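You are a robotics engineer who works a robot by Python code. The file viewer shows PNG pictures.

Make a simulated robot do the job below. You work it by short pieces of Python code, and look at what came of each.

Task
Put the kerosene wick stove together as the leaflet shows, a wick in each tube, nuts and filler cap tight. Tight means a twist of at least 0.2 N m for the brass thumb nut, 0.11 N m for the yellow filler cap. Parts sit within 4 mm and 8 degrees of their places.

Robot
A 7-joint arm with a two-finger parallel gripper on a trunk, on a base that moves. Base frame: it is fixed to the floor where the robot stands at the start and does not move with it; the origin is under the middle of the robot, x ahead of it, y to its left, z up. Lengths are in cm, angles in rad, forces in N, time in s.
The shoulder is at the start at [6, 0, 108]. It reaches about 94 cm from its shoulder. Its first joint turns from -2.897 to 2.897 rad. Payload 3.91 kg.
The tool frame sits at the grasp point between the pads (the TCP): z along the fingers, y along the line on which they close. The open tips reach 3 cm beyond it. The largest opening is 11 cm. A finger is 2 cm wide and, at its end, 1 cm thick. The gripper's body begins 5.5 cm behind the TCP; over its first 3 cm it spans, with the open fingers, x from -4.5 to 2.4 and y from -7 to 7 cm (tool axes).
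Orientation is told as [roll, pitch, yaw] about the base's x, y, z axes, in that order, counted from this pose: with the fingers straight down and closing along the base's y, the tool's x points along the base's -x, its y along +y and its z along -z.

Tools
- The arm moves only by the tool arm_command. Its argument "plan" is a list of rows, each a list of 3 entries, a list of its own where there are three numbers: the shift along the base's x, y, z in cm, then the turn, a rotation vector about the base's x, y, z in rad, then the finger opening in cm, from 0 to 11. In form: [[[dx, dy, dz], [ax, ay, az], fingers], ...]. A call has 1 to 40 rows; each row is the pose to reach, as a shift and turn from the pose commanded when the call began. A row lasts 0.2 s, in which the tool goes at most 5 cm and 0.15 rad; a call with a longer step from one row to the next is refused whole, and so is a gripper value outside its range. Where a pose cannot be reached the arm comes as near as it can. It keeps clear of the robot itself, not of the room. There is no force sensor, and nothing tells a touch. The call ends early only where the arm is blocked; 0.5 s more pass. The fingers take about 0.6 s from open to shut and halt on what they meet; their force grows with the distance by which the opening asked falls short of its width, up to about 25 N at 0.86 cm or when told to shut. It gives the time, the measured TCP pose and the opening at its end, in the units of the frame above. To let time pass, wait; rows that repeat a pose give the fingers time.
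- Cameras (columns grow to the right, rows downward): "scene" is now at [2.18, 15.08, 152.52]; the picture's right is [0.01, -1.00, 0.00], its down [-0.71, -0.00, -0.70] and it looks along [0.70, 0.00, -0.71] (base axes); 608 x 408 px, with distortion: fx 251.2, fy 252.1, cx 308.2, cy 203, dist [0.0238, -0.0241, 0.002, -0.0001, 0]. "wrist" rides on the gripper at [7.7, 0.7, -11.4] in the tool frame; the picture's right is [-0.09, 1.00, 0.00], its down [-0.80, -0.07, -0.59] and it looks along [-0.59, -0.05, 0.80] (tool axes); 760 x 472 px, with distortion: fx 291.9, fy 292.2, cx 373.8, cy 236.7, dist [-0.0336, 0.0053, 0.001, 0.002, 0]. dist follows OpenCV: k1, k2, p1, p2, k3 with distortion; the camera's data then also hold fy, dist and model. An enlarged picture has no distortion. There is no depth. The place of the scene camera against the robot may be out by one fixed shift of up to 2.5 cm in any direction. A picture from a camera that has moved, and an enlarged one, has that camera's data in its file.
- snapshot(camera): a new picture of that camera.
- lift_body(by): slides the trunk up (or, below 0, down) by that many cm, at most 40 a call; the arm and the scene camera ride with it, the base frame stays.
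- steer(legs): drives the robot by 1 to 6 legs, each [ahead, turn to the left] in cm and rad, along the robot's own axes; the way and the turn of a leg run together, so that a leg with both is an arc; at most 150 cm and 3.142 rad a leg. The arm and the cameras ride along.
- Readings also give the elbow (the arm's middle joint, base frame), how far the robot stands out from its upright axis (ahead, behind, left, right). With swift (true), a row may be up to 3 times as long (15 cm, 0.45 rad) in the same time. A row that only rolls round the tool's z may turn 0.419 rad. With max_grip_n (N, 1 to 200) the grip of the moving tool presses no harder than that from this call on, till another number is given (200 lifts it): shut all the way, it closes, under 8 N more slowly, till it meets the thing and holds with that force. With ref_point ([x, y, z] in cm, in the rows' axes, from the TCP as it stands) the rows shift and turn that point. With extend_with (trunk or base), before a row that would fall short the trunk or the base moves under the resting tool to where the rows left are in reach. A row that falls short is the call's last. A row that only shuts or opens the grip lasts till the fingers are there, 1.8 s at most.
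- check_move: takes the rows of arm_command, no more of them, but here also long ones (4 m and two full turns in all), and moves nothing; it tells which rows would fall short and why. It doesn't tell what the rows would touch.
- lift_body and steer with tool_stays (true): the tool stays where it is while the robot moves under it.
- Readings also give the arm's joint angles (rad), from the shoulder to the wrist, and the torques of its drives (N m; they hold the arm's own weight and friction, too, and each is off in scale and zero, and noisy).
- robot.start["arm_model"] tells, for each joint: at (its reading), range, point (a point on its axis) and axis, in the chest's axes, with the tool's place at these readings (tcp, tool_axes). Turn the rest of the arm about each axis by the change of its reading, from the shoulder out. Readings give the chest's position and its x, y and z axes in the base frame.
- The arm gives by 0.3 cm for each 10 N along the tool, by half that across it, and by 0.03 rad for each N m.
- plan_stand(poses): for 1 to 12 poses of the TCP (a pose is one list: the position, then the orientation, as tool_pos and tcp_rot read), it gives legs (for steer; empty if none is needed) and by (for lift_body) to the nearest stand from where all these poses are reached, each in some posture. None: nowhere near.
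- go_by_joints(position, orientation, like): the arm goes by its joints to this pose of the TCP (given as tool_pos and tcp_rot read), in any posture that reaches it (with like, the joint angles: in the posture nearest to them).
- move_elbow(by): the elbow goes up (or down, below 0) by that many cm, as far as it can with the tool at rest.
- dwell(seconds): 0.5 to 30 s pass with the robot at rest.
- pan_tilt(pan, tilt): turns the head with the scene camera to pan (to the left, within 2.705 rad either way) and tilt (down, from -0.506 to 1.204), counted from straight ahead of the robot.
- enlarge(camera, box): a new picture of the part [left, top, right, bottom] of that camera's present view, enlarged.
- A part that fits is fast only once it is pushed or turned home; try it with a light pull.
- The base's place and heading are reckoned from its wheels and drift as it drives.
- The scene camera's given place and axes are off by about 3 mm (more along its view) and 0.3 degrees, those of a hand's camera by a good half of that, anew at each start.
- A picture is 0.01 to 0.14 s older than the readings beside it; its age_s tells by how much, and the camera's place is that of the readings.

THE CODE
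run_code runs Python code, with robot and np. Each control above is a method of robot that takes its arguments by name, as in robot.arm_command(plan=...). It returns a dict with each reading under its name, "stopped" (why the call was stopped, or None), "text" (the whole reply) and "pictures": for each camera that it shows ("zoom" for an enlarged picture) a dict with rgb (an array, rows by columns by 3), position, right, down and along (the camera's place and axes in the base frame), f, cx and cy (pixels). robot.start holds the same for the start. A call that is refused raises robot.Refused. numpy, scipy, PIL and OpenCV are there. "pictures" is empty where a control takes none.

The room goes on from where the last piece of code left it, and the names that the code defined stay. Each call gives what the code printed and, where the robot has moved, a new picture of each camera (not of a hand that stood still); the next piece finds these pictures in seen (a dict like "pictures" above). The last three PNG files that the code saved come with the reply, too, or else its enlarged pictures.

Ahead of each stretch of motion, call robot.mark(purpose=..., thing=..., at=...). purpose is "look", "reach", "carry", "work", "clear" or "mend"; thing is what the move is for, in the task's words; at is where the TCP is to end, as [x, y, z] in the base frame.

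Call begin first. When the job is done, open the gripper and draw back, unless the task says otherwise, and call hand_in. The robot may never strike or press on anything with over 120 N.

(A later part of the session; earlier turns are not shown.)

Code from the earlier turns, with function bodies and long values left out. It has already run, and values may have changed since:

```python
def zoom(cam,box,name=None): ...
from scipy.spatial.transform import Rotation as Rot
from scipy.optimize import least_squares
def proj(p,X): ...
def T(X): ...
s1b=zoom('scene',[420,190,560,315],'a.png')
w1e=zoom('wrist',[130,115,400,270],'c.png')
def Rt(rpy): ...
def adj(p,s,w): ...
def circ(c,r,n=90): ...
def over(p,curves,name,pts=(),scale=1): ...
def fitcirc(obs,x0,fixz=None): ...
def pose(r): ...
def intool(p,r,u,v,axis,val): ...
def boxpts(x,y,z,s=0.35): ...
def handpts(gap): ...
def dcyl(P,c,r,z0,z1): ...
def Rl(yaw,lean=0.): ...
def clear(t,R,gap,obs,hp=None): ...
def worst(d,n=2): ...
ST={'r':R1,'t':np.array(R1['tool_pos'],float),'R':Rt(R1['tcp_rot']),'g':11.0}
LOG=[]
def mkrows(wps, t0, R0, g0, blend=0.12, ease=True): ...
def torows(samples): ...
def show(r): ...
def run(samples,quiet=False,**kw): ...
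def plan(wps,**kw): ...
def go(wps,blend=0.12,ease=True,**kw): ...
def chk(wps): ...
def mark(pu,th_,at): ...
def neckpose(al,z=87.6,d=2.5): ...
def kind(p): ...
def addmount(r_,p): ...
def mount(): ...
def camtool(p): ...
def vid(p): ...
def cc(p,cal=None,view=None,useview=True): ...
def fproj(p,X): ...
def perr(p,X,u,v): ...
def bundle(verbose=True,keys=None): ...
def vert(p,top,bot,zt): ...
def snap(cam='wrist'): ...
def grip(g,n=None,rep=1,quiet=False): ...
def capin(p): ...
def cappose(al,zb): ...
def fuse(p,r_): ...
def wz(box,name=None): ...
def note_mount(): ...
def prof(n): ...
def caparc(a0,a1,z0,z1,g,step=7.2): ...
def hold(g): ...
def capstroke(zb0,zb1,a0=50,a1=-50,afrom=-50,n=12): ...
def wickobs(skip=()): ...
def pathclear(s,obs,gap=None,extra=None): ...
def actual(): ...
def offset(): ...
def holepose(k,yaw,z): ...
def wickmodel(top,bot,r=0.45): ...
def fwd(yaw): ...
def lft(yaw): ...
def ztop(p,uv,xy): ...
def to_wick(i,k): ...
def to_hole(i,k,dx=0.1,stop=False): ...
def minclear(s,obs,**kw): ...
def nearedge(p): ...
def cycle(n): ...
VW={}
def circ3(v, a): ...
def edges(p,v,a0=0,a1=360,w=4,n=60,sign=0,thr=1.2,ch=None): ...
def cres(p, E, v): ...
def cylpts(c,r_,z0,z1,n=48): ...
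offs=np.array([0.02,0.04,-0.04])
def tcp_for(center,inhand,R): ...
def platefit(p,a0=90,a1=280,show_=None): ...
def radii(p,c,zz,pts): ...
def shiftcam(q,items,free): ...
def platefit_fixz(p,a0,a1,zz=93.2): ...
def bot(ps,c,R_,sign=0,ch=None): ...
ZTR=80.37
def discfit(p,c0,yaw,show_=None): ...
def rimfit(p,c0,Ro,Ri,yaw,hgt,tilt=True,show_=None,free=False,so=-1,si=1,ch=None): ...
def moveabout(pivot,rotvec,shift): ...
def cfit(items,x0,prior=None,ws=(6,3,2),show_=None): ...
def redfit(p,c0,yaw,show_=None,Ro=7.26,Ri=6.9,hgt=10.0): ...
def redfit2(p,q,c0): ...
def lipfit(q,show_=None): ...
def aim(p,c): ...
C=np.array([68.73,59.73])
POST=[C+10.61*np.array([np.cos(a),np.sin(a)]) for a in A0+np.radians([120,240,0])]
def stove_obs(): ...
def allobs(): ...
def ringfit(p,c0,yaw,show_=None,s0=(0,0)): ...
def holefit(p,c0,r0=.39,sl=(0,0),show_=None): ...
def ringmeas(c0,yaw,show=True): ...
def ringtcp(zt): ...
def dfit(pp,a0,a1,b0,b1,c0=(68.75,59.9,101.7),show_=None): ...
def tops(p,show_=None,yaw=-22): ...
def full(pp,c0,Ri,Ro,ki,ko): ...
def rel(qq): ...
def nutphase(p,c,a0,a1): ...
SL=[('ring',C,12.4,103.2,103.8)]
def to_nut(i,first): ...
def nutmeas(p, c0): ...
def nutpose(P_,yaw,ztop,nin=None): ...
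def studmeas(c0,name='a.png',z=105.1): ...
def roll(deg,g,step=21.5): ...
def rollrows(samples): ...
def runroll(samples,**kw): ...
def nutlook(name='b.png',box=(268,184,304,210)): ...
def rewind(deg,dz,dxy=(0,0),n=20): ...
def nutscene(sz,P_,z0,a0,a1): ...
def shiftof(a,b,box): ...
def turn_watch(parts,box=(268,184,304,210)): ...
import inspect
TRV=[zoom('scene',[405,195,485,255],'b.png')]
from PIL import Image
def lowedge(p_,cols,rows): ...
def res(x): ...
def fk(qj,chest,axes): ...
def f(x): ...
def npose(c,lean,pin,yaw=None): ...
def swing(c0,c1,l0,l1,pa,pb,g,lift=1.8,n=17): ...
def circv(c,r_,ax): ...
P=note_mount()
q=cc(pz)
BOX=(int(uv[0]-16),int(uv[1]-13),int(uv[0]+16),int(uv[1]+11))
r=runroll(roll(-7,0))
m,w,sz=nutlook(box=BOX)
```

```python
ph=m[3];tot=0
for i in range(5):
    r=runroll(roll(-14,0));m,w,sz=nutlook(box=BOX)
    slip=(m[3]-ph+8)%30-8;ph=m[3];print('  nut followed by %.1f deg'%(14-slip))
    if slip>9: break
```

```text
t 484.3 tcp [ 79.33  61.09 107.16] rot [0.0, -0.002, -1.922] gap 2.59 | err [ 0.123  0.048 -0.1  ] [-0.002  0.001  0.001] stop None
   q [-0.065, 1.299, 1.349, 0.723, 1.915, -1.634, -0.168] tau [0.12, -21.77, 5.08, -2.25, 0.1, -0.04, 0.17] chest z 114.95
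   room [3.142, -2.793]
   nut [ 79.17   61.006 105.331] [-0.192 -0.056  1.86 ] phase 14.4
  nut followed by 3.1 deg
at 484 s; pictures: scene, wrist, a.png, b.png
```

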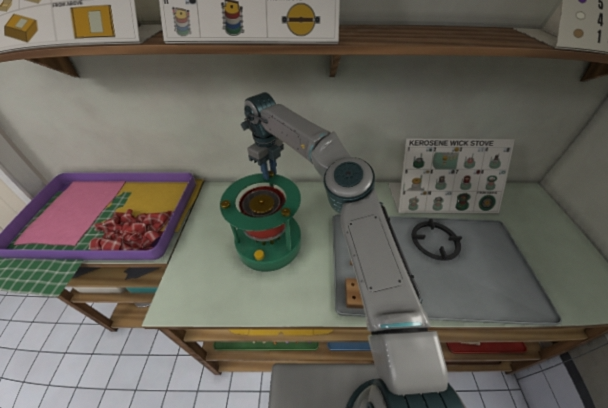

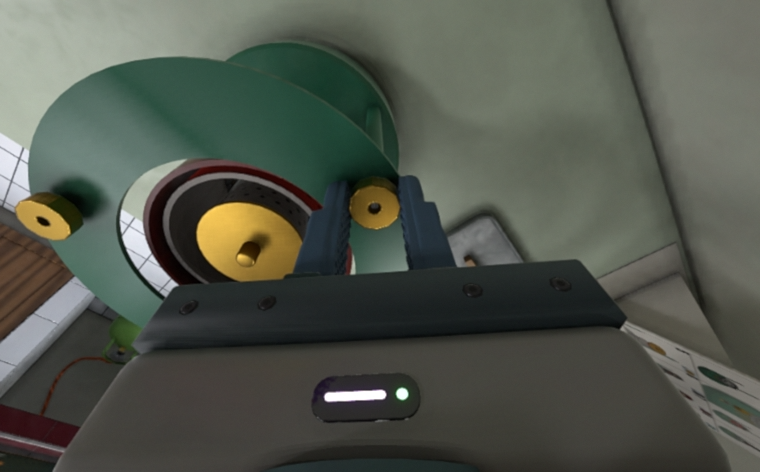

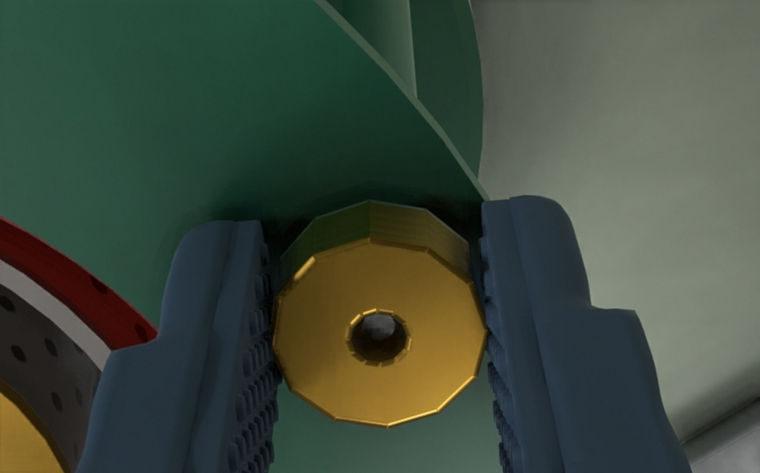

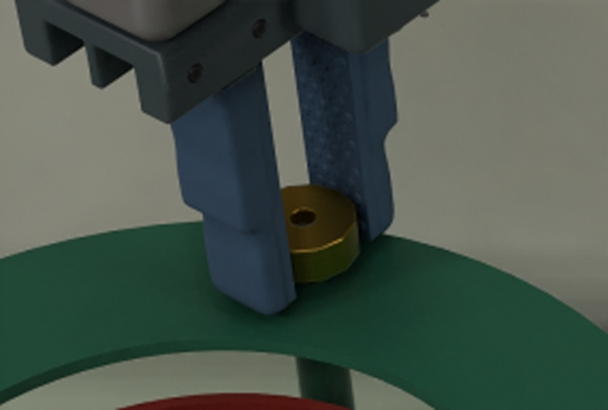

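```python
r=runroll(roll(-19.5,0));m,w,sz=nutlook(box=BOX)
x=robot.snapshot(camera='wrist');print([k for k in x if k not in('pictures','text')])
print([robot.snapshot(camera='wrist').get('joint torques',[None]*7)[6] for _ in range(4)])
free=[l['joint torques'][6] for l in LOG[-70:] if l['finger_gap']>3];print(len(free),np.mean(free),np.std(free))
```

```text
t 485.0 tcp [ 79.41  61.22 107.18] rot [-0.001, -0.001, -2.255] gap 2.56 | err [ 0.203  0.178 -0.08 ] [-0.     0.001  0.008] stop None
   q [-0.072, 1.292, 1.325, 0.712, 1.937, -1.628, 0.159] tau [-0.19, -21.67, 4.66, -2.04, 0.46, -0.09, 0.33] chest z 114.95
   room [2.793, -3.142]
   nut [ 79.347  61.283 105.306] [-0.021 -0.027  1.86 ] phase -3.8
['stopped', 'taken']
[None, None, None, None]
16 0.035625000000000004 0.04415438115295016
at 485 s; pictures: scene, wrist, a.png, b.png
```

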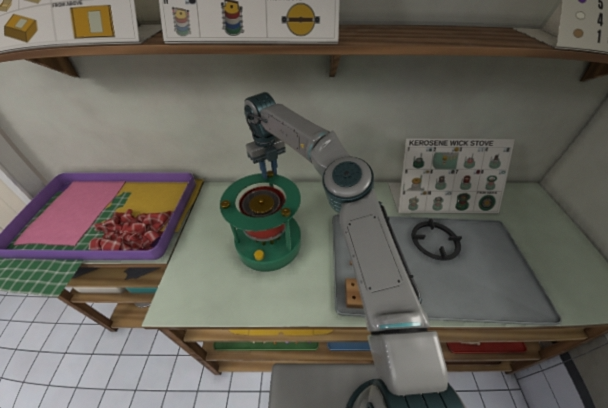

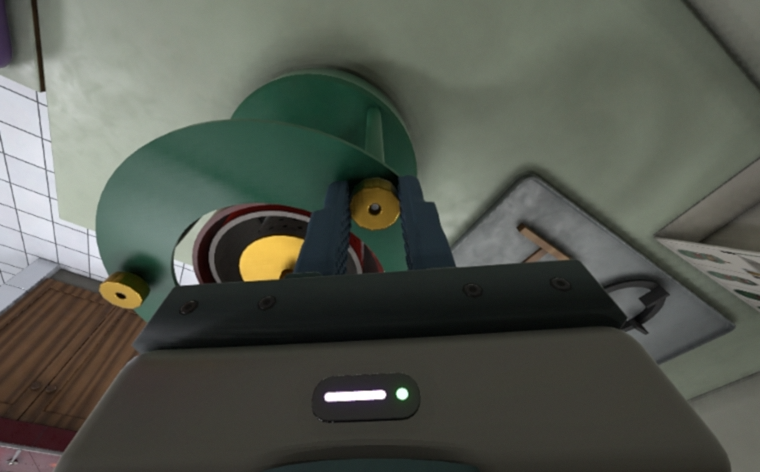

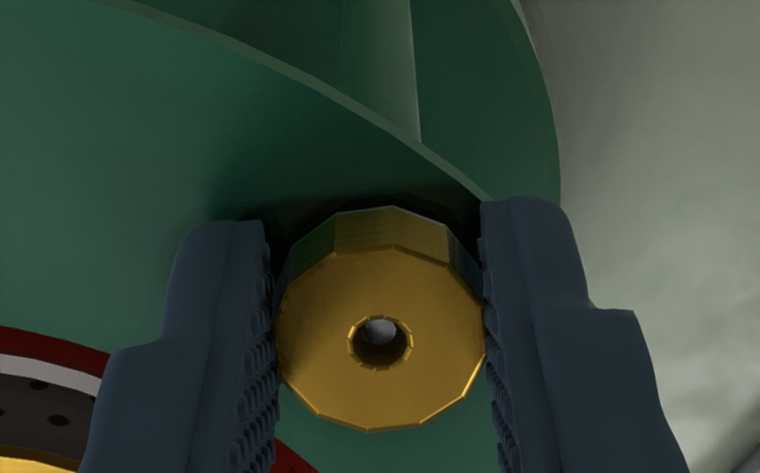

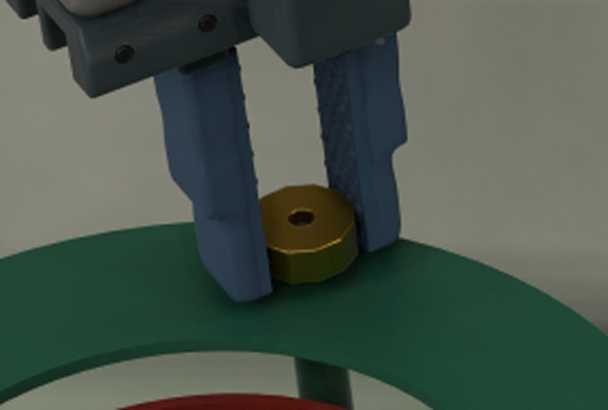

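```python
def sheet(ps,name,w=760):
    ims=[]
    for p_ in ps:
        im=p_['rgb'].astype(float);im=np.clip(255*(im/255)**0.6,0,255).astype(np.uint8);I=Image.fromarray(im);ims.append(np.array(I.resize((w,int(I.height*w/I.width)),Image.LANCZOS)))
    Image.fromarray(np.vstack(ims)).save(name)
print(VW.keys())
sheet([VW['trivA'],VW['trivB']],'a.png');sheet([w1e,s1b],'b.png');sheet([TRV[0]],'c.png',1216)
for nm,p_ in dict(A=VW['trivA'],B=VW['trivB'],w1e=w1e,s1b=s1b,T0=TRV[0]).items(): print(nm,kind(p_),np.array(p_['position']),p_['along'],p_['rgb'].shape)
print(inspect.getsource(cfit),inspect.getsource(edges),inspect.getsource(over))
```

```text
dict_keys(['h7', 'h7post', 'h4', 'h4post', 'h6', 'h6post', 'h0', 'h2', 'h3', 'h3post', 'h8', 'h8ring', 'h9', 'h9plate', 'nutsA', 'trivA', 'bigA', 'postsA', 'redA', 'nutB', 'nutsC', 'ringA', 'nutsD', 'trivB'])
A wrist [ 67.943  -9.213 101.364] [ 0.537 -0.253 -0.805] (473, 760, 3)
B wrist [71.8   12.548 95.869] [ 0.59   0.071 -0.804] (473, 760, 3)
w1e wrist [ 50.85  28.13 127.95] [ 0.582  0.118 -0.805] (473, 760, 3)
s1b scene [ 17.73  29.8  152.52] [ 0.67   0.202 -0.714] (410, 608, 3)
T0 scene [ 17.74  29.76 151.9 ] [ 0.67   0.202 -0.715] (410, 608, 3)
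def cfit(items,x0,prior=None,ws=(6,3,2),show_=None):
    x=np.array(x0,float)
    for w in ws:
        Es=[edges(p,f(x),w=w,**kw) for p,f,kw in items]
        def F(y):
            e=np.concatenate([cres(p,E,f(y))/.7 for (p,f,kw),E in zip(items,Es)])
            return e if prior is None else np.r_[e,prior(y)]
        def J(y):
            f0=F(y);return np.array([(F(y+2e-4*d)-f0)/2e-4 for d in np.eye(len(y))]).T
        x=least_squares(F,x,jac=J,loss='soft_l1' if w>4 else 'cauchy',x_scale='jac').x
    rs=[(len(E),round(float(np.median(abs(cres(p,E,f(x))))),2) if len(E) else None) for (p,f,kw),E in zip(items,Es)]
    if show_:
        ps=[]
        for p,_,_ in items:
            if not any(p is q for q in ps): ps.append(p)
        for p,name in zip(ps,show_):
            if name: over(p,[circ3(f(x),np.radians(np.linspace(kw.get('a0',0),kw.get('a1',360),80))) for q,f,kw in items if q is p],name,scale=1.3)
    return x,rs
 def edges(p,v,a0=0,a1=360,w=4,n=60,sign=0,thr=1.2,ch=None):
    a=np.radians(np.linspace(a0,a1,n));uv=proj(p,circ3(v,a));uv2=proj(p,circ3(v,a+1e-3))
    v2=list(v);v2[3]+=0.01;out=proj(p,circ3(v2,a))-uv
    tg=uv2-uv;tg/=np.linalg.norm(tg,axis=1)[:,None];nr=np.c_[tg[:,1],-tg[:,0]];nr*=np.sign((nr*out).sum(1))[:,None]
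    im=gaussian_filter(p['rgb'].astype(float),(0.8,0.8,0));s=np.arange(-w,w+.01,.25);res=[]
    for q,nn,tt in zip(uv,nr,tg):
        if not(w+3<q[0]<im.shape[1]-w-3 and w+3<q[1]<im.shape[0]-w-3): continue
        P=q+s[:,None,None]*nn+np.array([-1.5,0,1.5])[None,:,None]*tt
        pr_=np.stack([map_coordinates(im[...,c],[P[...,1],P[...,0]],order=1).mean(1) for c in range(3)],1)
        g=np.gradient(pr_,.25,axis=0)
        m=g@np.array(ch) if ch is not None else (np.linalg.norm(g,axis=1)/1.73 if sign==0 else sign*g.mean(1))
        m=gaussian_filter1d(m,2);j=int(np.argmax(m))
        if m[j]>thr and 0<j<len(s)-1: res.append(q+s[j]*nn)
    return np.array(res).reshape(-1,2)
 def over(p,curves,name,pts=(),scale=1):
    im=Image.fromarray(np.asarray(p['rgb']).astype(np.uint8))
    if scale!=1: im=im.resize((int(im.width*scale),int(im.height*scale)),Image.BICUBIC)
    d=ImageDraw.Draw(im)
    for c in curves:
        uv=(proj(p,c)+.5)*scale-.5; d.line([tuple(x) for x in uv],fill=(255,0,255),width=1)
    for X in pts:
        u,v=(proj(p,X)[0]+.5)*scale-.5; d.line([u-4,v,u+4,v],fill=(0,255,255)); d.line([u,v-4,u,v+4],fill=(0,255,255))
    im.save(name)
at 485 s; pictures: a.png, b.png, c.png
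```

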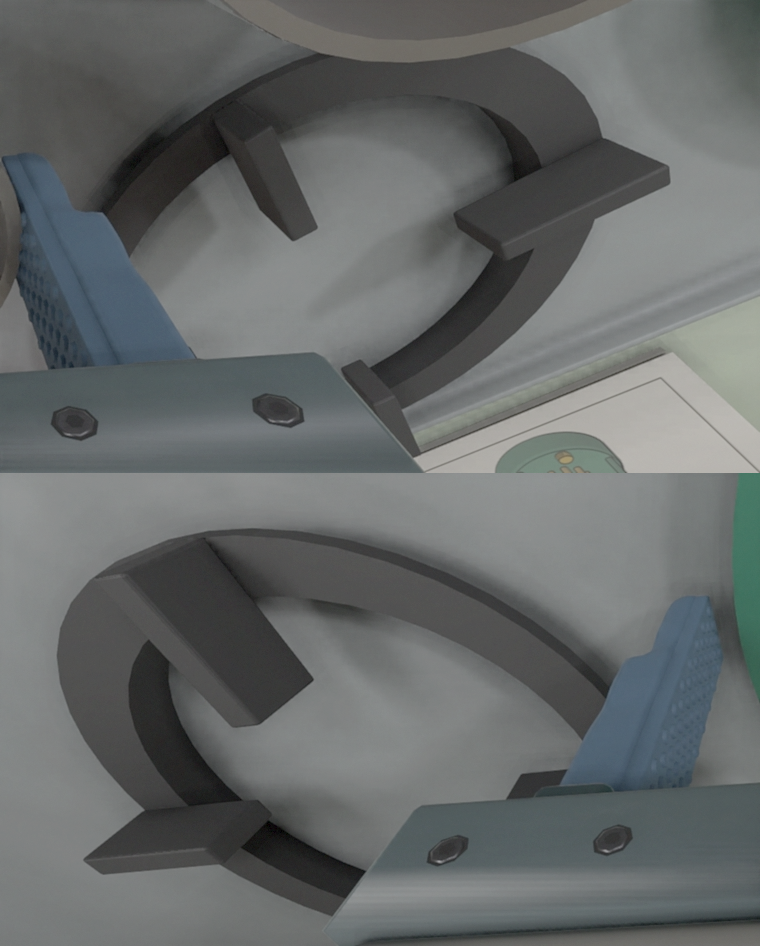

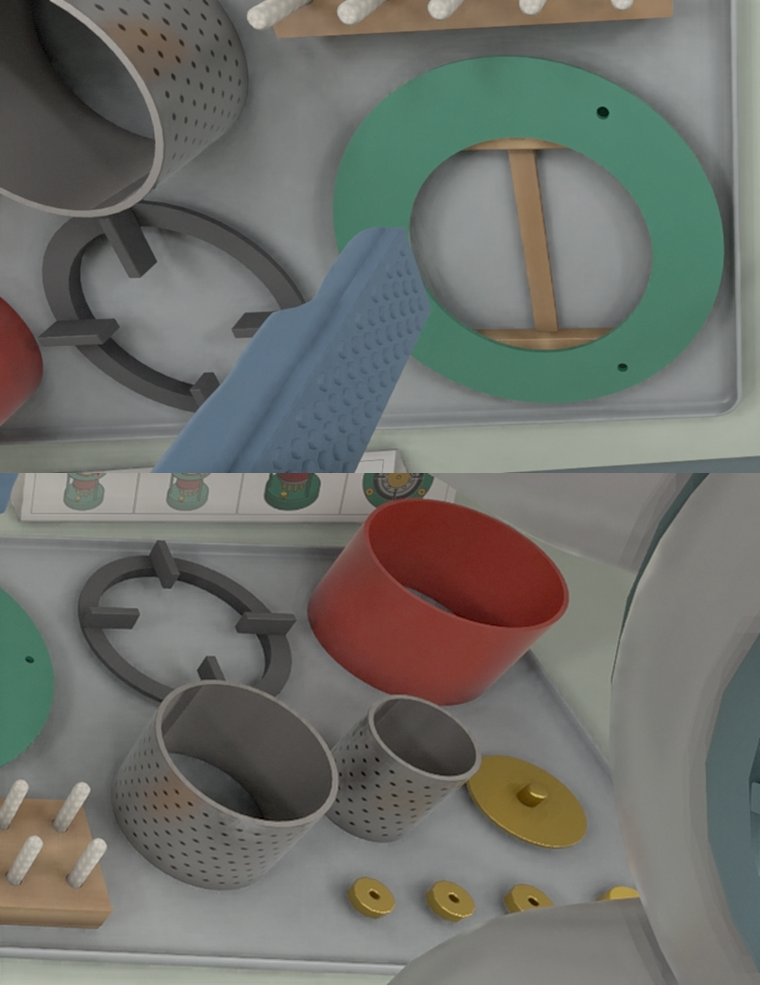

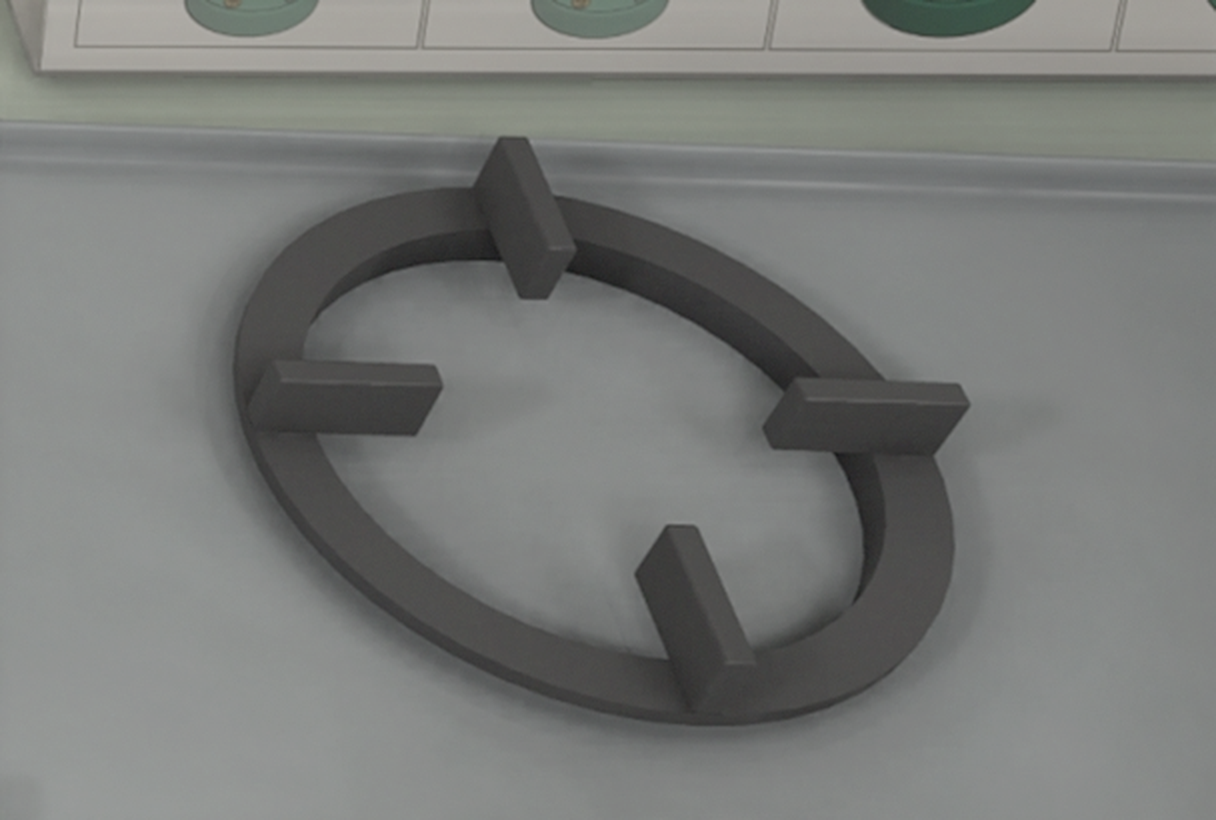

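```python
qA,qB,qT=cc(VW['trivA']),cc(VW['trivB']),cc(TRV[0])
# (prong, radial end 0 inner/1 outer, side +1 ccw/-1 cw, top 1/bottom 0, u, v)
OT=[(1,1,-1,1,275,361),(1,1,1,1,280,383),(1,0,-1,1,437,365),(1,0,1,1,442,387),(1,0,1,0,416,435),(1,1,1,0,252,428),
(3,0,1,1,796,378),(3,0,-1,1,803,401),(3,1,1,1,961,384),(3,1,-1,1,969,404),(3,0,-1,0,772,448),(3,1,-1,0,934,454),
(0,1,1,1,500,138),(0,1,-1,1,527,138),(0,0,1,1,548,249),(0,0,-1,1,576,249),(0,0,1,0,521,297),(0,0,-1,0,547,298),
(2,0,-1,1,667,526),(2,0,1,1,696,526),(2,1,-1,1,725,663),(2,1,1,1,756,663)]
OT=[(*o[:4],(o[4]+.5)/2-.5,(o[5]+.5)/2-.5) for o in OT]
OA=[(2,0,1,1,294,241),(2,0,-1,1,317,228),(2,1,1,1,243,141),(2,1,-1,1,271,127),(1,1,1,1,668,165),(1,1,-1,1,669,183),(1,0,1,1,503,243),(1,0,-1,1,505,259),(1,0,1,0,455,214),(1,0,-1,0,457,229),(1,1,1,0,609,139)]
OB=[(2,0,1,1,232,254),(2,0,-1,1,258,252),(2,0,-1,0,313,207),(2,1,1,1,97,106),(2,1,-1,1,127,102),(2,1,-1,0,207,67),(3,1,-1,1,84,387),(3,1,1,1,101,401),(3,0,-1,1,207,378),(3,0,1,1,222,391),(3,0,-1,0,258,328),(3,0,1,0,271,343)]
def pcorner(x,k,e,s_,tp):
    a=x[2]+k*np.pi/2;return np.r_[x[:2]+x[3+e]*np.array([np.cos(a),np.sin(a)])+s_*x[5]/2*np.array([-np.sin(a),np.cos(a)]),x[6+tp]]
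def resT(x): return np.concatenate([(proj(q_,pcorner(x,*o[:4]))[0]-o[4:])*wt for q_,O,wt in((qT,OT,1),(qA,OA,1),(qB,OB,1)) for o in O])
o=least_squares(resT,[88,0,0.25,4,8.5,0.8,81.6,83.6],loss='soft_l1',f_scale=2);XT=o.x;print(XT,np.degrees(XT[2]));print(np.round(o.fun).astype(int))
def prongs(x):
    out=[]
    for k in range(4):
        for tp in (0,1): out.append(np.array([pcorner(x,k,e,s_,tp) for e,s_ in((0,1),(1,1),(1,-1),(0,-1),(0,1))]))
    return out
for q_,nm in((qA,'a.png'),(qB,'b.png'),(qT,'c.png')):
    q2=dict(q_);q2['rgb']=(255*(q_['rgb']/255.)**0.6).astype(np.uint8)
    over(q2,prongs(XT)+[circ([*XT[:2],XT[6]],XT[4]+.05),circ([*XT[:2],XT[6]],7.0),circ([*XT[:2],ZTR],7.0)],nm,scale=1.4)
```

```text
[87.524 -0.173  0.247  4.583  8.688  0.69  81.793 83.775] 14.129282381484709
[ 1 -1  2 -1  1  0  2  0  2  0  3  1  3  0  5 -1  2  0  4  1  4  0  4  0  3 -1  2  0  3  0  2  0  2  0  2  0  3  0  2  0  3  0  2  1 -1 -2  0 -1  2  0  0 -2  1
  0  2 -1  0  1  2 -1  1 -2  3 -3 -4 -2  4  1  2  0  2  1  1  1  0  1 -2  1  2  0  4  0  1 -2  2  0  0  0  2  0]
at 485 s; pictures: a.png, b.png, c.png
```

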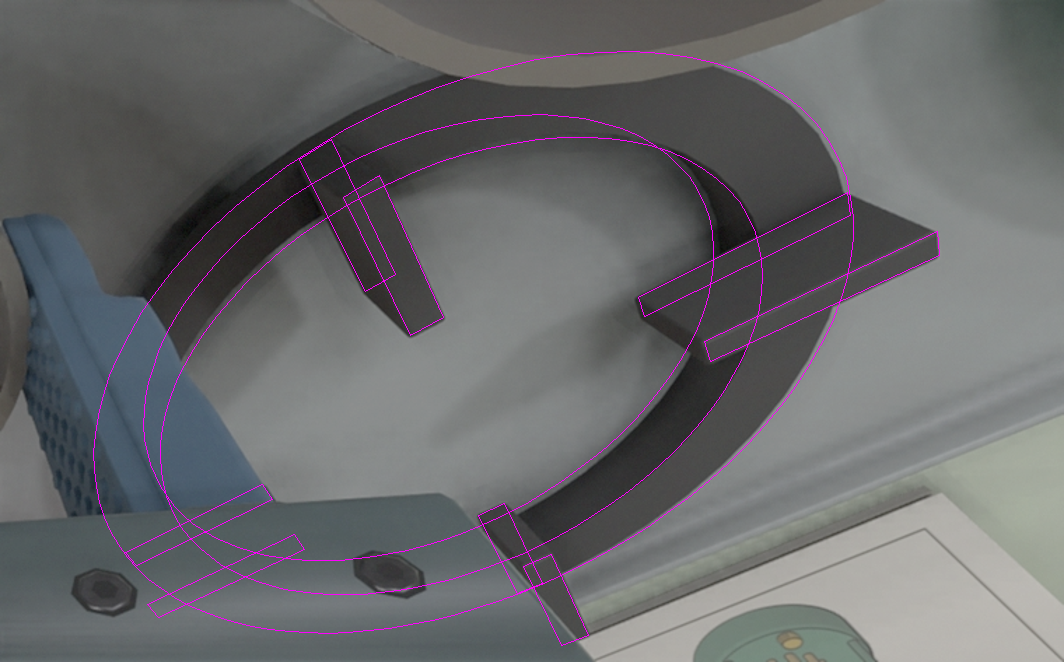

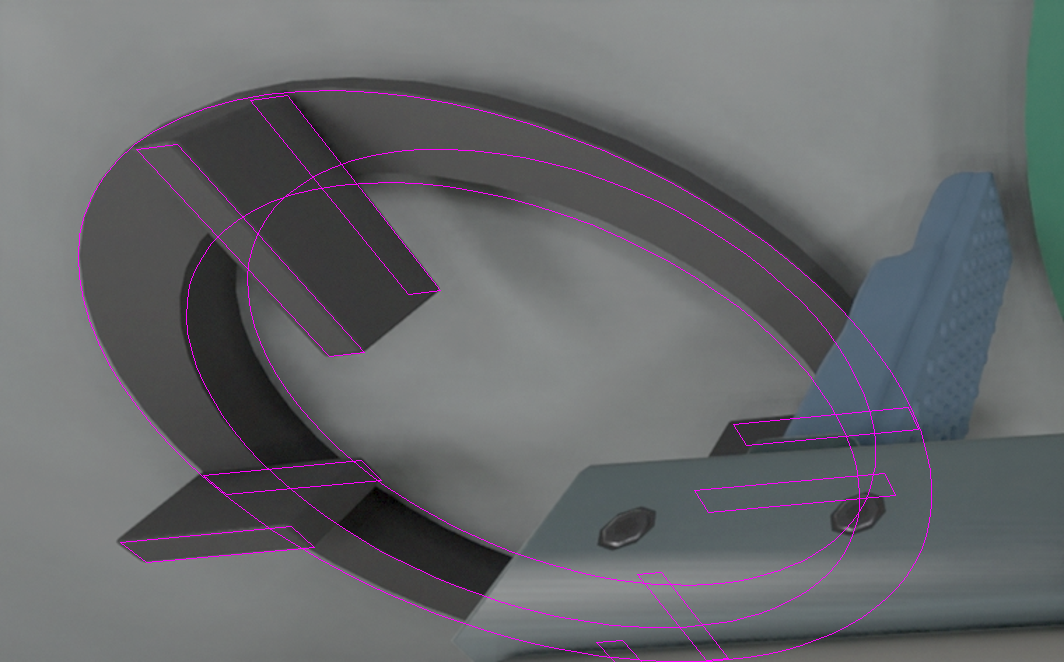

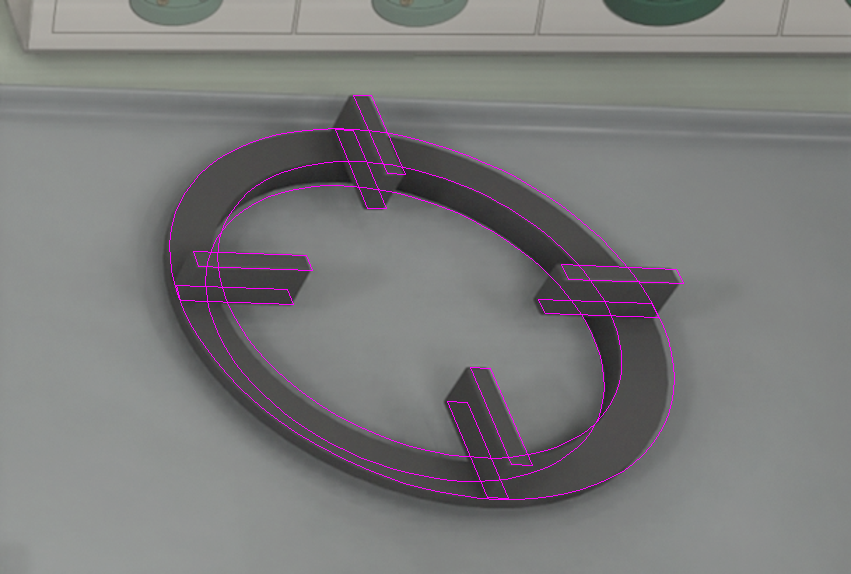

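```python
Pf=note_mount()
p0=ST['t'].copy();R0=ST['R']
mark('clear','third brass thumb nut',p0+[0,0,4])
grip(3.3)
SL.append(('nutF',POST[2],1.35,103.7,105.4))
aT=XT[2];yt=aT-np.pi/2;Rt=Rl(yt);rm=(XT[3]+XT[4])/2
g=np.r_[XT[:2]-rm*np.array([np.cos(aT),np.sin(aT)]),XT[6]+0.12+3]-np.array([0.05,0.02,-0.1])
wps=[(p0+[0,0,3.4],R0,3.3,2.2),(p0+[-0.6,-6,3.9],Rl(-2.15),3.8),(np.array([78,43,110]),Rl(-1.95),4.6),(g+[-0.3,6,10],Rt,5.8),(g+[0,0,4],Rt,5.8,2.8),(g,Rt,5.8,1.6)]
s=plan(wps);print(len(s),g,minclear(s[2:],allobs()))
rr=robot.check_move(plan=torows(s));print(rr['text']);assert 'every row' in rr['text']
mark('reach','black pan support',g)
run(s)
P=note_mount();q=cc(P);q2=dict(q);q2['rgb']=(255*(q['rgb']/255.)**0.6).astype(np.uint8)
over(q2,prongs(XT)+[circ([*XT[:2],XT[6]],8.72),circ([*XT[:2],XT[6]],7.1)],'a.png',scale=1.5)
w=wz([300,140,450,250]);sheet([w],'c.png')
sz=zoom('scene',[210,160,315,235],'b.png')
```

```text
t 486.3 tcp [ 79.35  61.06 107.24] rot [0.001, 0.0, -2.266] gap 3.36 | err [ 0.143  0.018 -0.02 ] [-0.001 -0.001 -0.003] stop None
   q [-0.07, 1.292, 1.325, 0.717, 1.937, -1.627, 0.171] tau [0.06, -20.68, 4.42, -1.88, -0.11, 0.07, 0.07] chest z 114.95
25 [81.039 -1.812 85.013] [('fing-nutF', 1.94), ('fing-nutF', 2.88), ('fing-ring', 3.77)]
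every row is in reach
Traceback (most recent call last):
  File "code158", line 12, in <module>
    run(s)
    ~~~^^^
  File "code18", line 38, in run
    if not quiet: show(r)
                  ~~~~^^^
  File "code18", line 29, in show
    t,R=pose(r)
        ~~~~^^^
  File "code15", line 1, in pose
    def pose(r): return np.array(r['tool_pos'],float),Rt(r['tcp_rot'])
                                                      ~~^^^^^^^^^^^^^^
TypeError: 'numpy.ndarray' object is not callable
at 492 s; pictures: scene, wrist
```

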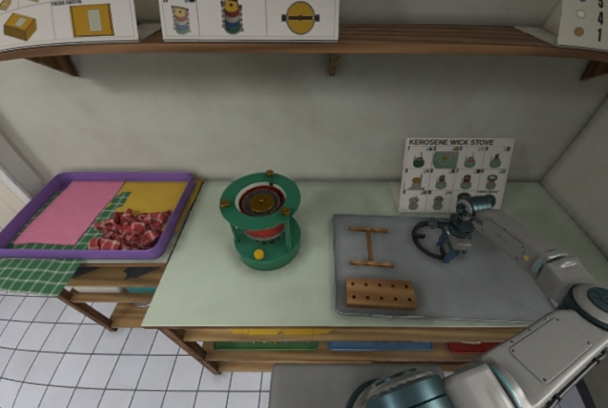

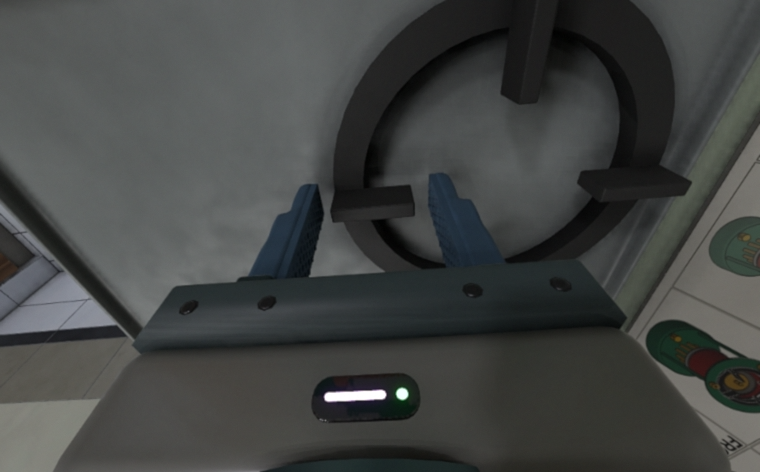

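```python
RTR=Rt
def Rt(rpy): return Rot.from_euler('xyz',rpy).as_matrix()@np.diag([-1.,1,-1])
show(ST['r'])
P=note_mount();q=cc(P)
def br(q):
    q2=dict(q);q2['rgb']=(255*(q['rgb']/255.)**0.6).astype(np.uint8);return q2
over(br(q),prongs(XT)+[circ([*XT[:2],XT[6]],8.72),circ([*XT[:2],XT[6]],7.1)],'a.png',scale=1.5)
w=wz([300,140,450,250]);over(br(cc(w)),prongs(XT),'c.png')
sz=zoom('scene',[210,160,315,235],'b.png')
```

```text
t 491.7 tcp [81.08 -1.84 84.9 ] rot [0.0, -0.001, -1.326] gap 5.77 | err [ 0.041 -0.028 -0.113] [-0.001 -0.    -0.002] stop None
   q [1.292, 1.56, 1.318, 1.48, 1.604, -1.319, -1.346] tau [0.4, -17.48, 7.16, -0.34, -0.06, 0.07, 0.03] chest z 114.6
at 492 s; pictures: a.png, c.png, b.png
```

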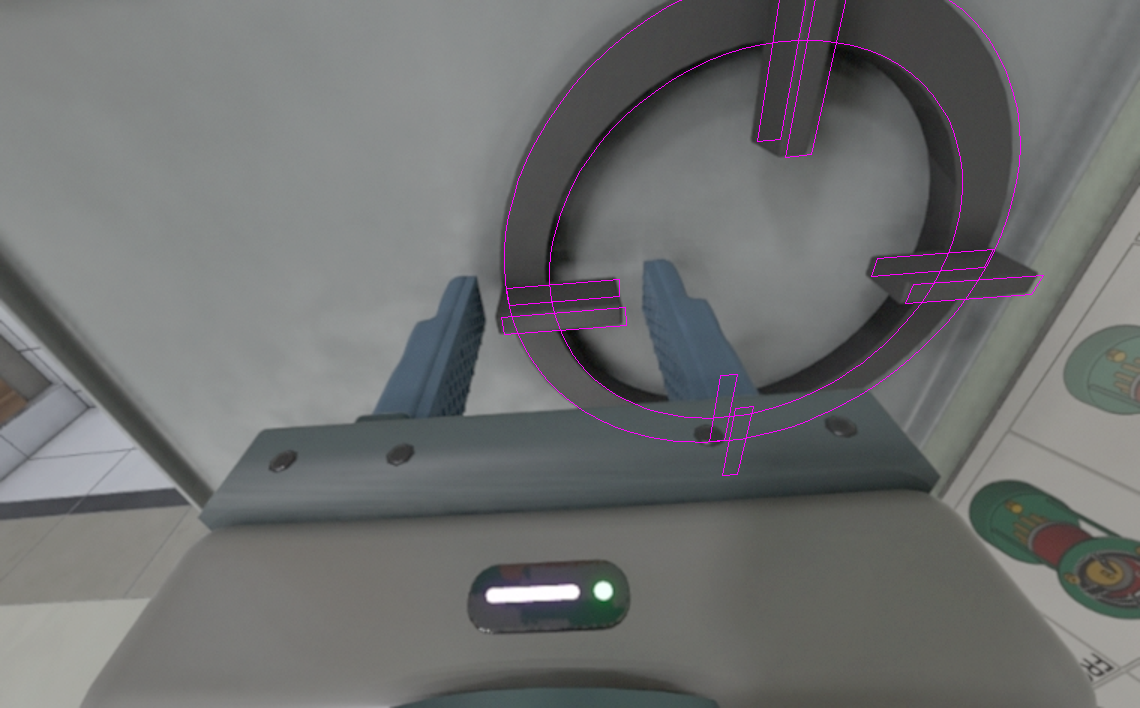

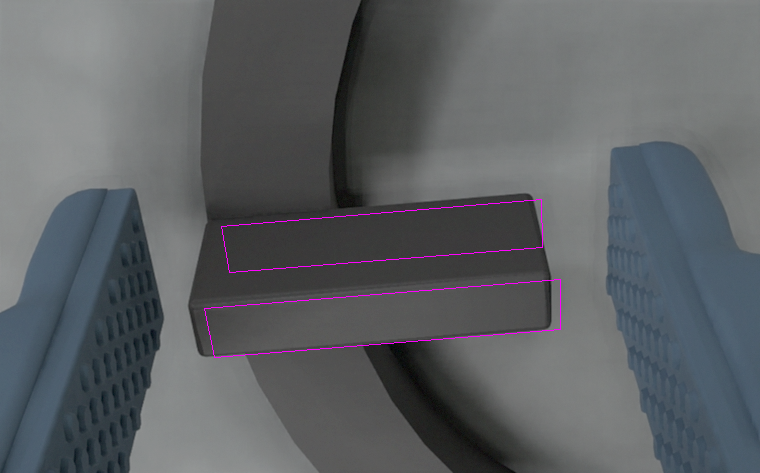

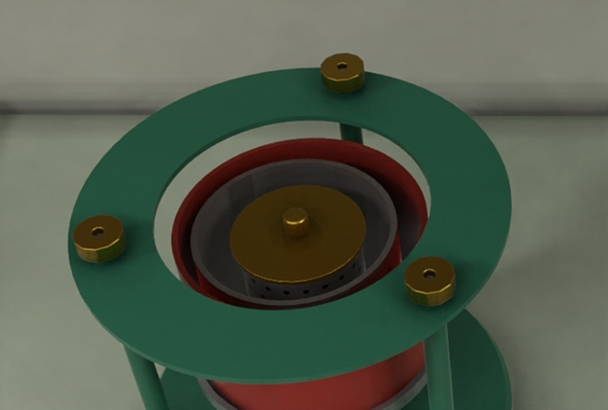

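```python
tq=ST['t']-0.15*lft(yt)[:3] if len(lft(yt))==3 else None
mark('reach','black pan support',tq)
run([(tq,RTR,5.4),(tq,RTR,0)],max_grip_n=25)
P0=note_mount();w0=wz([300,0,720,260]);r0=ST['r']
assert 3.8<ST['r']['finger_gap']<4.3
mark('carry','black pan support',tq+[0,0,4])
go([(tq+[0,0,4],RTR,0,2.0)])
P1=note_mount();w1=wz([300,0,720,260]);r1=ST['r']
sheet([w0,w1],'a.png');sz=zoom('scene',[400,205,480,270],'b.png')
```

```text
t 492.7 tcp [81.01 -1.8  84.82] rot [0.0, -0.001, -1.325] gap 4.15 | err [ 0.116  0.049 -0.193] [-0.001 -0.    -0.001] stop None
   q [1.295, 1.56, 1.316, 1.484, 1.606, -1.318, -1.347] tau [1.06, -17.64, 7.45, -0.17, -0.29, 0.32, 0.13] chest z 114.59
t 494.2 tcp [80.95 -1.77 88.77] rot [0.0, 0.001, -1.326] gap 4.15 | err [ 0.056  0.079 -0.243] [ 0.001  0.    -0.002] stop None
   q [1.307, 1.51, 1.367, 1.504, 1.649, -1.372, -1.346] tau [-0.28, -18.6, 8.98, -0.69, -0.17, 0.27, 0.1] chest z 114.55
at 494 s; pictures: scene, wrist, a.png, b.png
```

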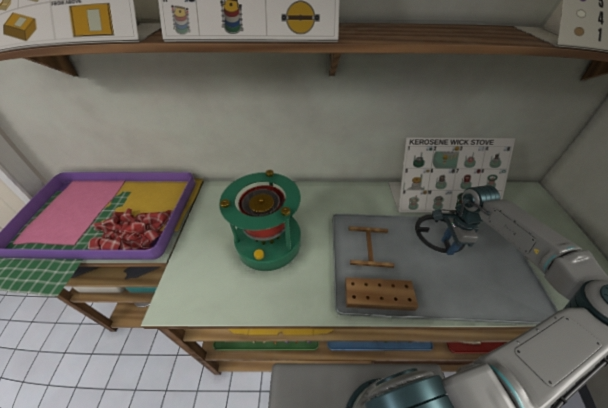

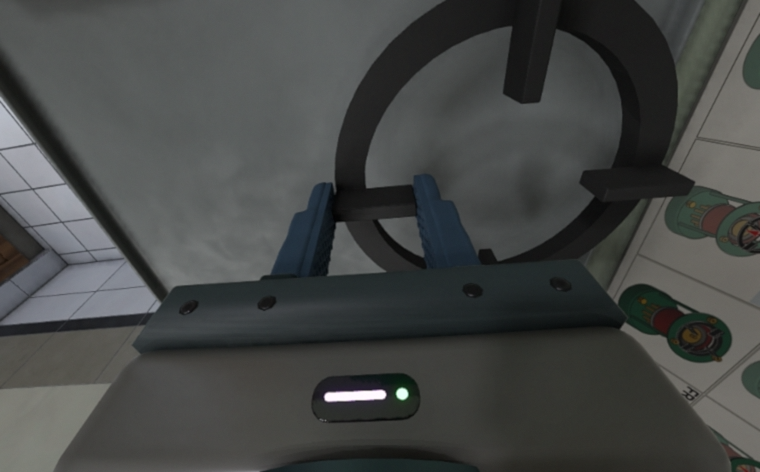

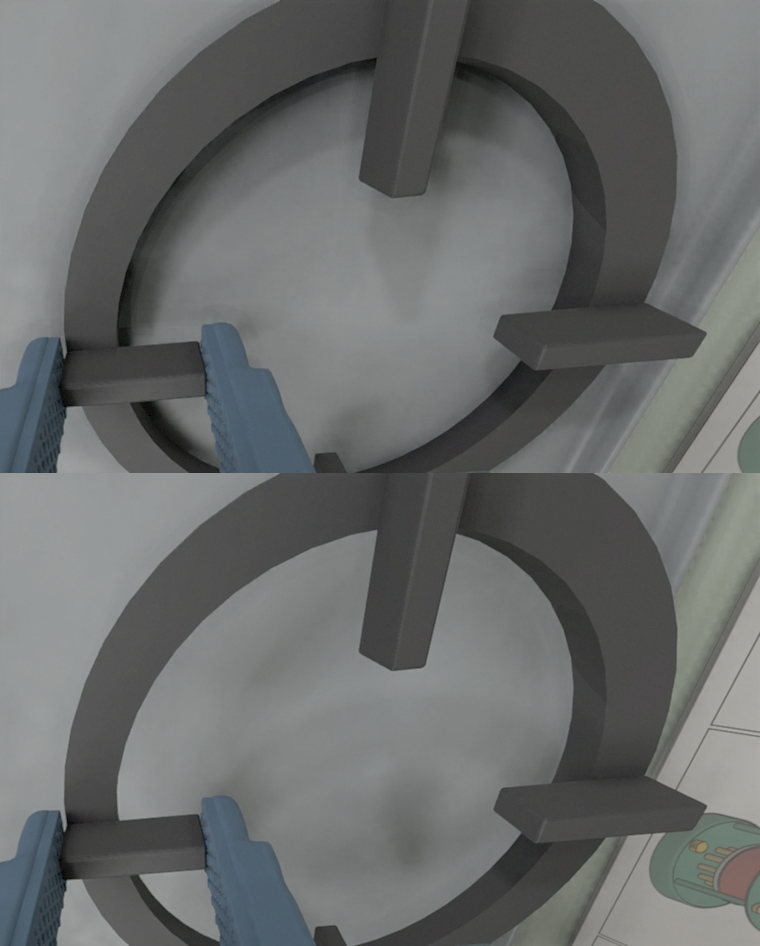

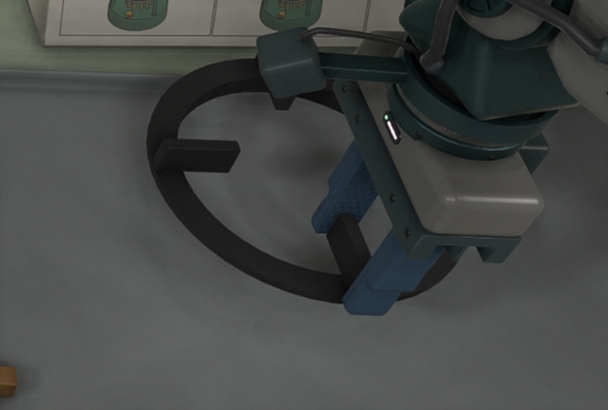

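```python
def trivfit(w,c0,name=None):
    q=br(cc(w));a=aim(q,c0)
    return cfit([(q,lambda x:[x[0],x[1],c0[2],x[2]],dict(sign=0,thr=.8,n=160)),(q,lambda x:[x[0],x[1],c0[2],x[3]],dict(sign=0,thr=.5,n=160,a0=a-75,a1=a+100))],[c0[0],c0[1],8.72,7.1],ws=(7,4,2),show_=[name] if name else None)
t,R=camtool(P0);zin=t[2]-XT[6];print('zin',zin)
t,R=camtool(w1);c0=t+R@np.array([0,6.63,zin]);f=trivfit(w1,c0,'c.png');TIN=R.T@(np.r_[f[0][:2],c0[2]]-t);print(f,TIN)
yS=np.radians(7.27-90);RS=Rl(yS);CR=np.array([C[0]-0.12,C[1]+0.1])
assert np.linalg.norm(TIN[:2]-[0,6.63])<0.25
t1=tcp_for([*CR,107.6],TIN,RS)-offs;p0=ST['t']
wps=[(p0+[-0.6,1,5],RTR,0,3),(np.array([68,28,111.5]),Rl(-1.39),0),(t1+[0.6,-12,1.2],RS,0),(t1+[0,-2,1.0],RS,0,3),(t1,RS,0,1.5)]
ex=np.vstack([cylpts([0,6.63],8.72,1,3.45),cylpts([0,6.63],7.6,3.4,4.5)])
s=plan(wps);print(len(s),t1,minclear(s,allobs(),gap=4.2,extra=ex))
rr=robot.check_move(plan=torows(s));print(rr['text']);assert 'every row' in rr['text']
mark('carry','black pan support',t1)
run(s)
P2=note_mount();w2=wz([280,0,720,270]);sheet([w2],'a.png',1140);sz=zoom('scene',[210,160,315,235],'b.png')
```

```text
zin 3.0456316901827165
(array([87.257, -0.081,  8.653,  7.058]), [(82, 0.26), (128, 0.24)]) [0.089 6.516 3.046]
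24 [ 62.138  58.877 110.686] [('held-nutR', 1.47), ('held-nutR', 1.67), ('held-nutR', 1.74)]
every row is in reach
t 499.4 tcp [ 62.26  59.01 110.5 ] rot [0.001, 0.001, -1.445] gap 4.15 | err [ 0.122  0.133 -0.186] [ 0.001 -0.001 -0.001] stop None
   q [0.178, 1.1, 1.473, 1.506, 2.046, -1.513, -0.119] tau [0.7, -17.54, 7.98, -3.3, -0.31, -0.01, -0.04] chest z 114.51
at 499 s; pictures: scene, wrist, c.png, a.png, b.png
```

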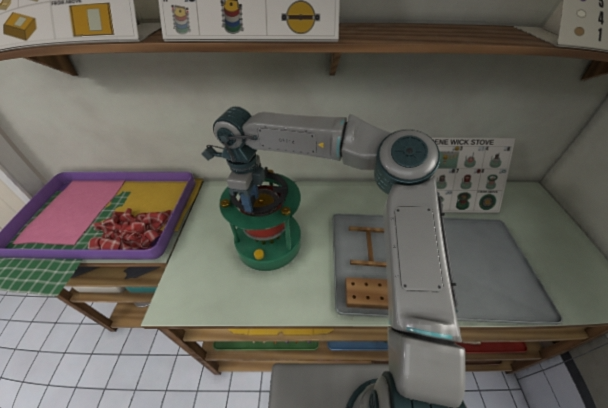

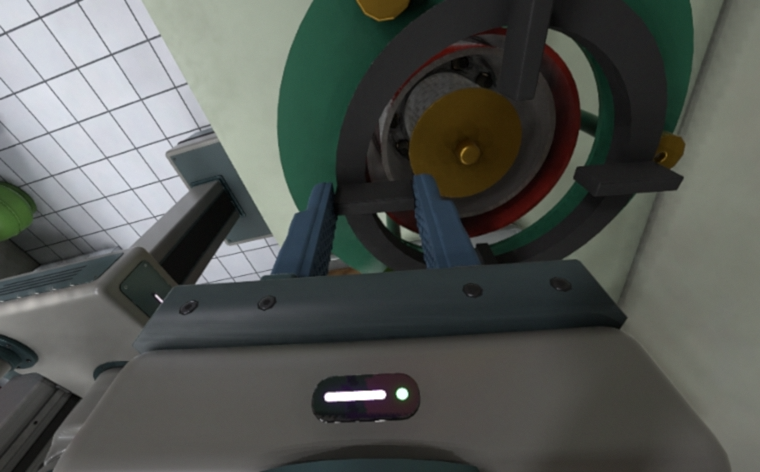

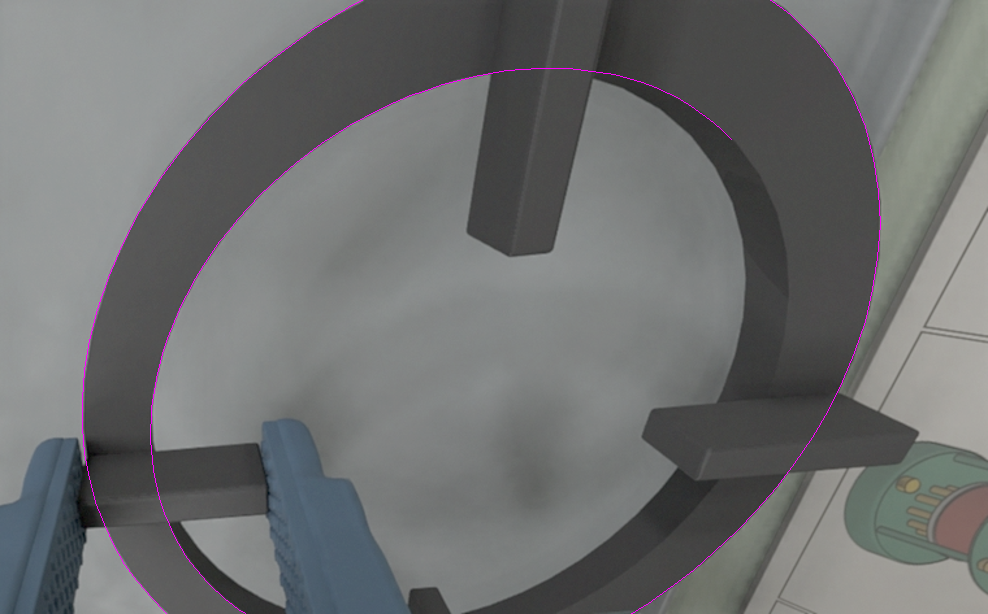

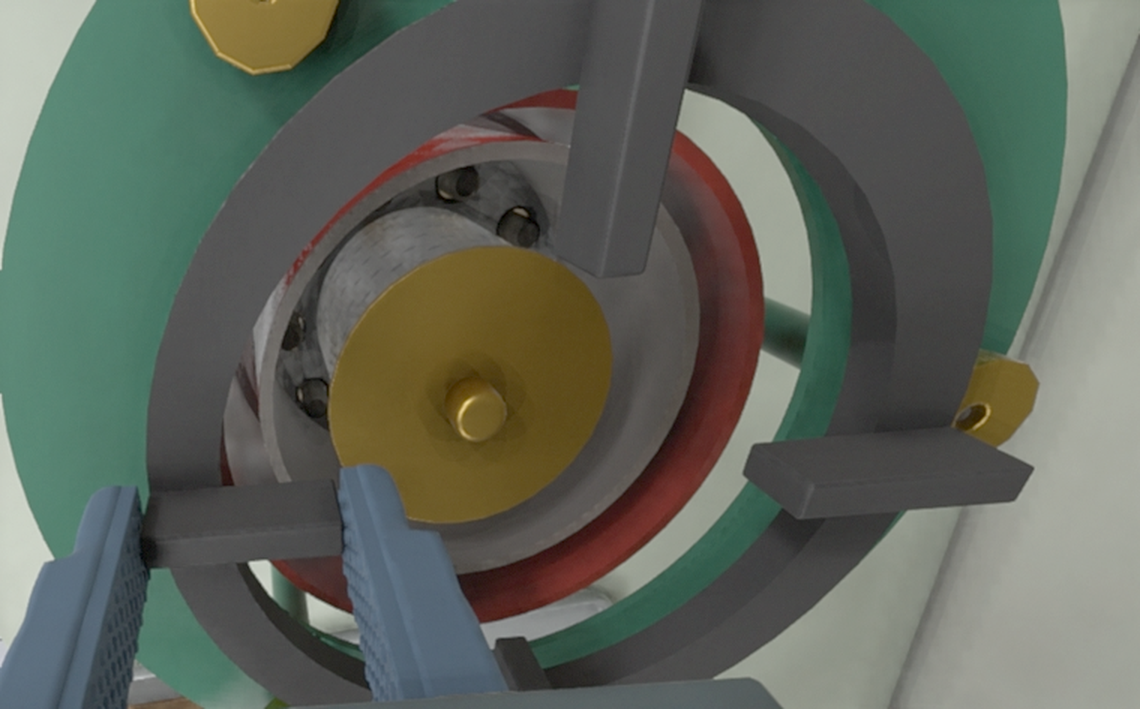

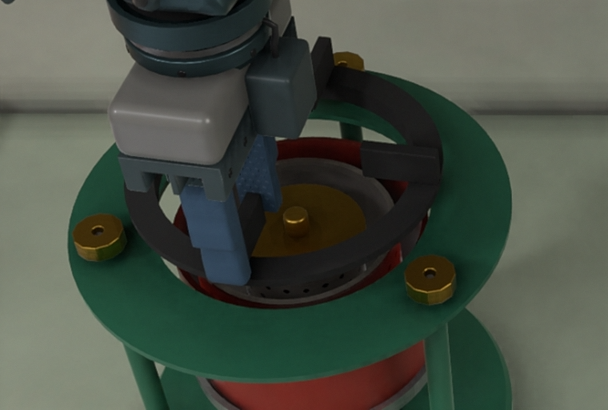

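```python
XM=np.array([0,0,0,4.55,8.68,0.7,0,2.0])
def tpose(y): return np.array(y[:3]),Rot.from_rotvec([y[3],y[4],0]).as_matrix()@Rot.from_euler('z',y[5]).as_matrix()
def tfit(w,O,y0,name=None,arcs=((8.68,0,360),)):
    q=br(cc(w));y=np.array(y0,float)
    def rc(y):
        c,M=tpose(y);return np.concatenate([proj(q,c+M@pcorner(XM,*o[:4]))[0]-o[4:] for o in O])
    y=least_squares(rc,y,loss='soft_l1',f_scale=1.5).x;print('corners',y[:3],np.degrees(y[3:]),np.round(rc(y)).astype(int))
    c,M=tpose(y);a=np.linspace(0,2*np.pi,120)
    cur=[c+np.c_[r_*np.cos(a),r_*np.sin(a),np.full(120,z)]@M.T for r_,z in((8.68,0),(7.08,0),(7.08,-1.42))]+[c+p_@M.T for p_ in prongs(XM)]
    if name: over(q,cur,name,scale=1.5)
    return y
S15=lambda O,k:[(*o[:4],(o[4]+.5)/k-.5,(o[5]+.5)/k-.5) for o in O]
O2=S15([(0,0,1,1,813,488),(0,0,-1,1,799,517),(0,1,1,1,1034,468),(0,1,-1,1,1015,500),(0,0,1,0,752,444),(0,0,-1,0,744,471),(0,1,1,0,952,428),(1,0,-1,1,646,271),(1,0,1,1,600,278),(1,0,1,0,557,255),(2,1,-1,1,142,531),(2,1,1,1,148,568),(2,1,-1,0,150,492),(2,0,-1,0,335,480),(3,0,-1,0,497,638),(3,0,1,0,524,636)],1.5)
y2=tfit(w2,O2,[*CR,107,0,0,np.radians(7.3)],'a.png')
O1=S15([(0,0,1,1,710,451),(0,0,-1,1,698,480),(0,1,1,1,919,433),(0,1,-1,1,900,463),(0,0,1,0,651,409),(0,0,-1,0,642,436),(0,1,1,0,838,394),(1,0,-1,1,554,251),(1,0,1,1,511,257),(1,0,1,0,467,232),(2,1,1,1,86,527),(2,1,-1,0,87,454),(2,0,-1,0,260,443),(3,0,-1,0,410,589),(3,0,1,0,436,588)],1.3)
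y1=tfit(w1,O1,[87.3,0,85.8,0,0,0.25])
for w_,y in((w1,y1),(w2,y2)):
    t,R=camtool(w_);c,M=tpose(y);print('in hand',R.T@(c-t),R.T@M[:,2],R.T@M[:,0])
q=cc(P2);q_=cc(w2)
f=cfit([(q_,lambda x:[x[0],x[1],103.72,12.36],dict(sign=0,thr=1.5,n=160,a0=120,a1=215)),(q_,lambda x:[x[0],x[1],103.72,12.36],dict(sign=0,thr=1.5,n=80,a0=15,a1=75)),(q_,lambda x:[x[0],x[1],103.32,7.79],dict(sign=0,thr=1.5,n=80,a0=-60,a1=60))],CR,ws=(8,4,2),show_=['b.png']);print(f)
```

```text
corners [ 68.793  59.979 106.794] [-0.056 -0.042  7.106] [-1 -2  0  0  0  0  0  0  1  0  0  2  0  0 -1  1  1 -1  1 -1  0  5  0 -1  1  1 -1 -1  0  0  1  0]
corners [87.346 -0.111 85.716] [-0.014  0.1   14.043] [-1 -1 -1 -1  0  0 -1  0  1  1  0  1  1  0 -1  0  1 -1  2  0 -2  0  0  2 -1  0  1  0  1 -1]
in hand [0.04  6.594 3.086] [ 0.001  0.001 -1.   ] [0.001 1.    0.001]
in hand [0.027 6.603 3.703] [ 0.003  0.001 -1.   ] [-0.002  1.     0.001]
(array([68.533, 59.936]), [(41, 0.42), (39, 0.37), (46, 0.72)])
at 499 s; pictures: a.png, b.png
```

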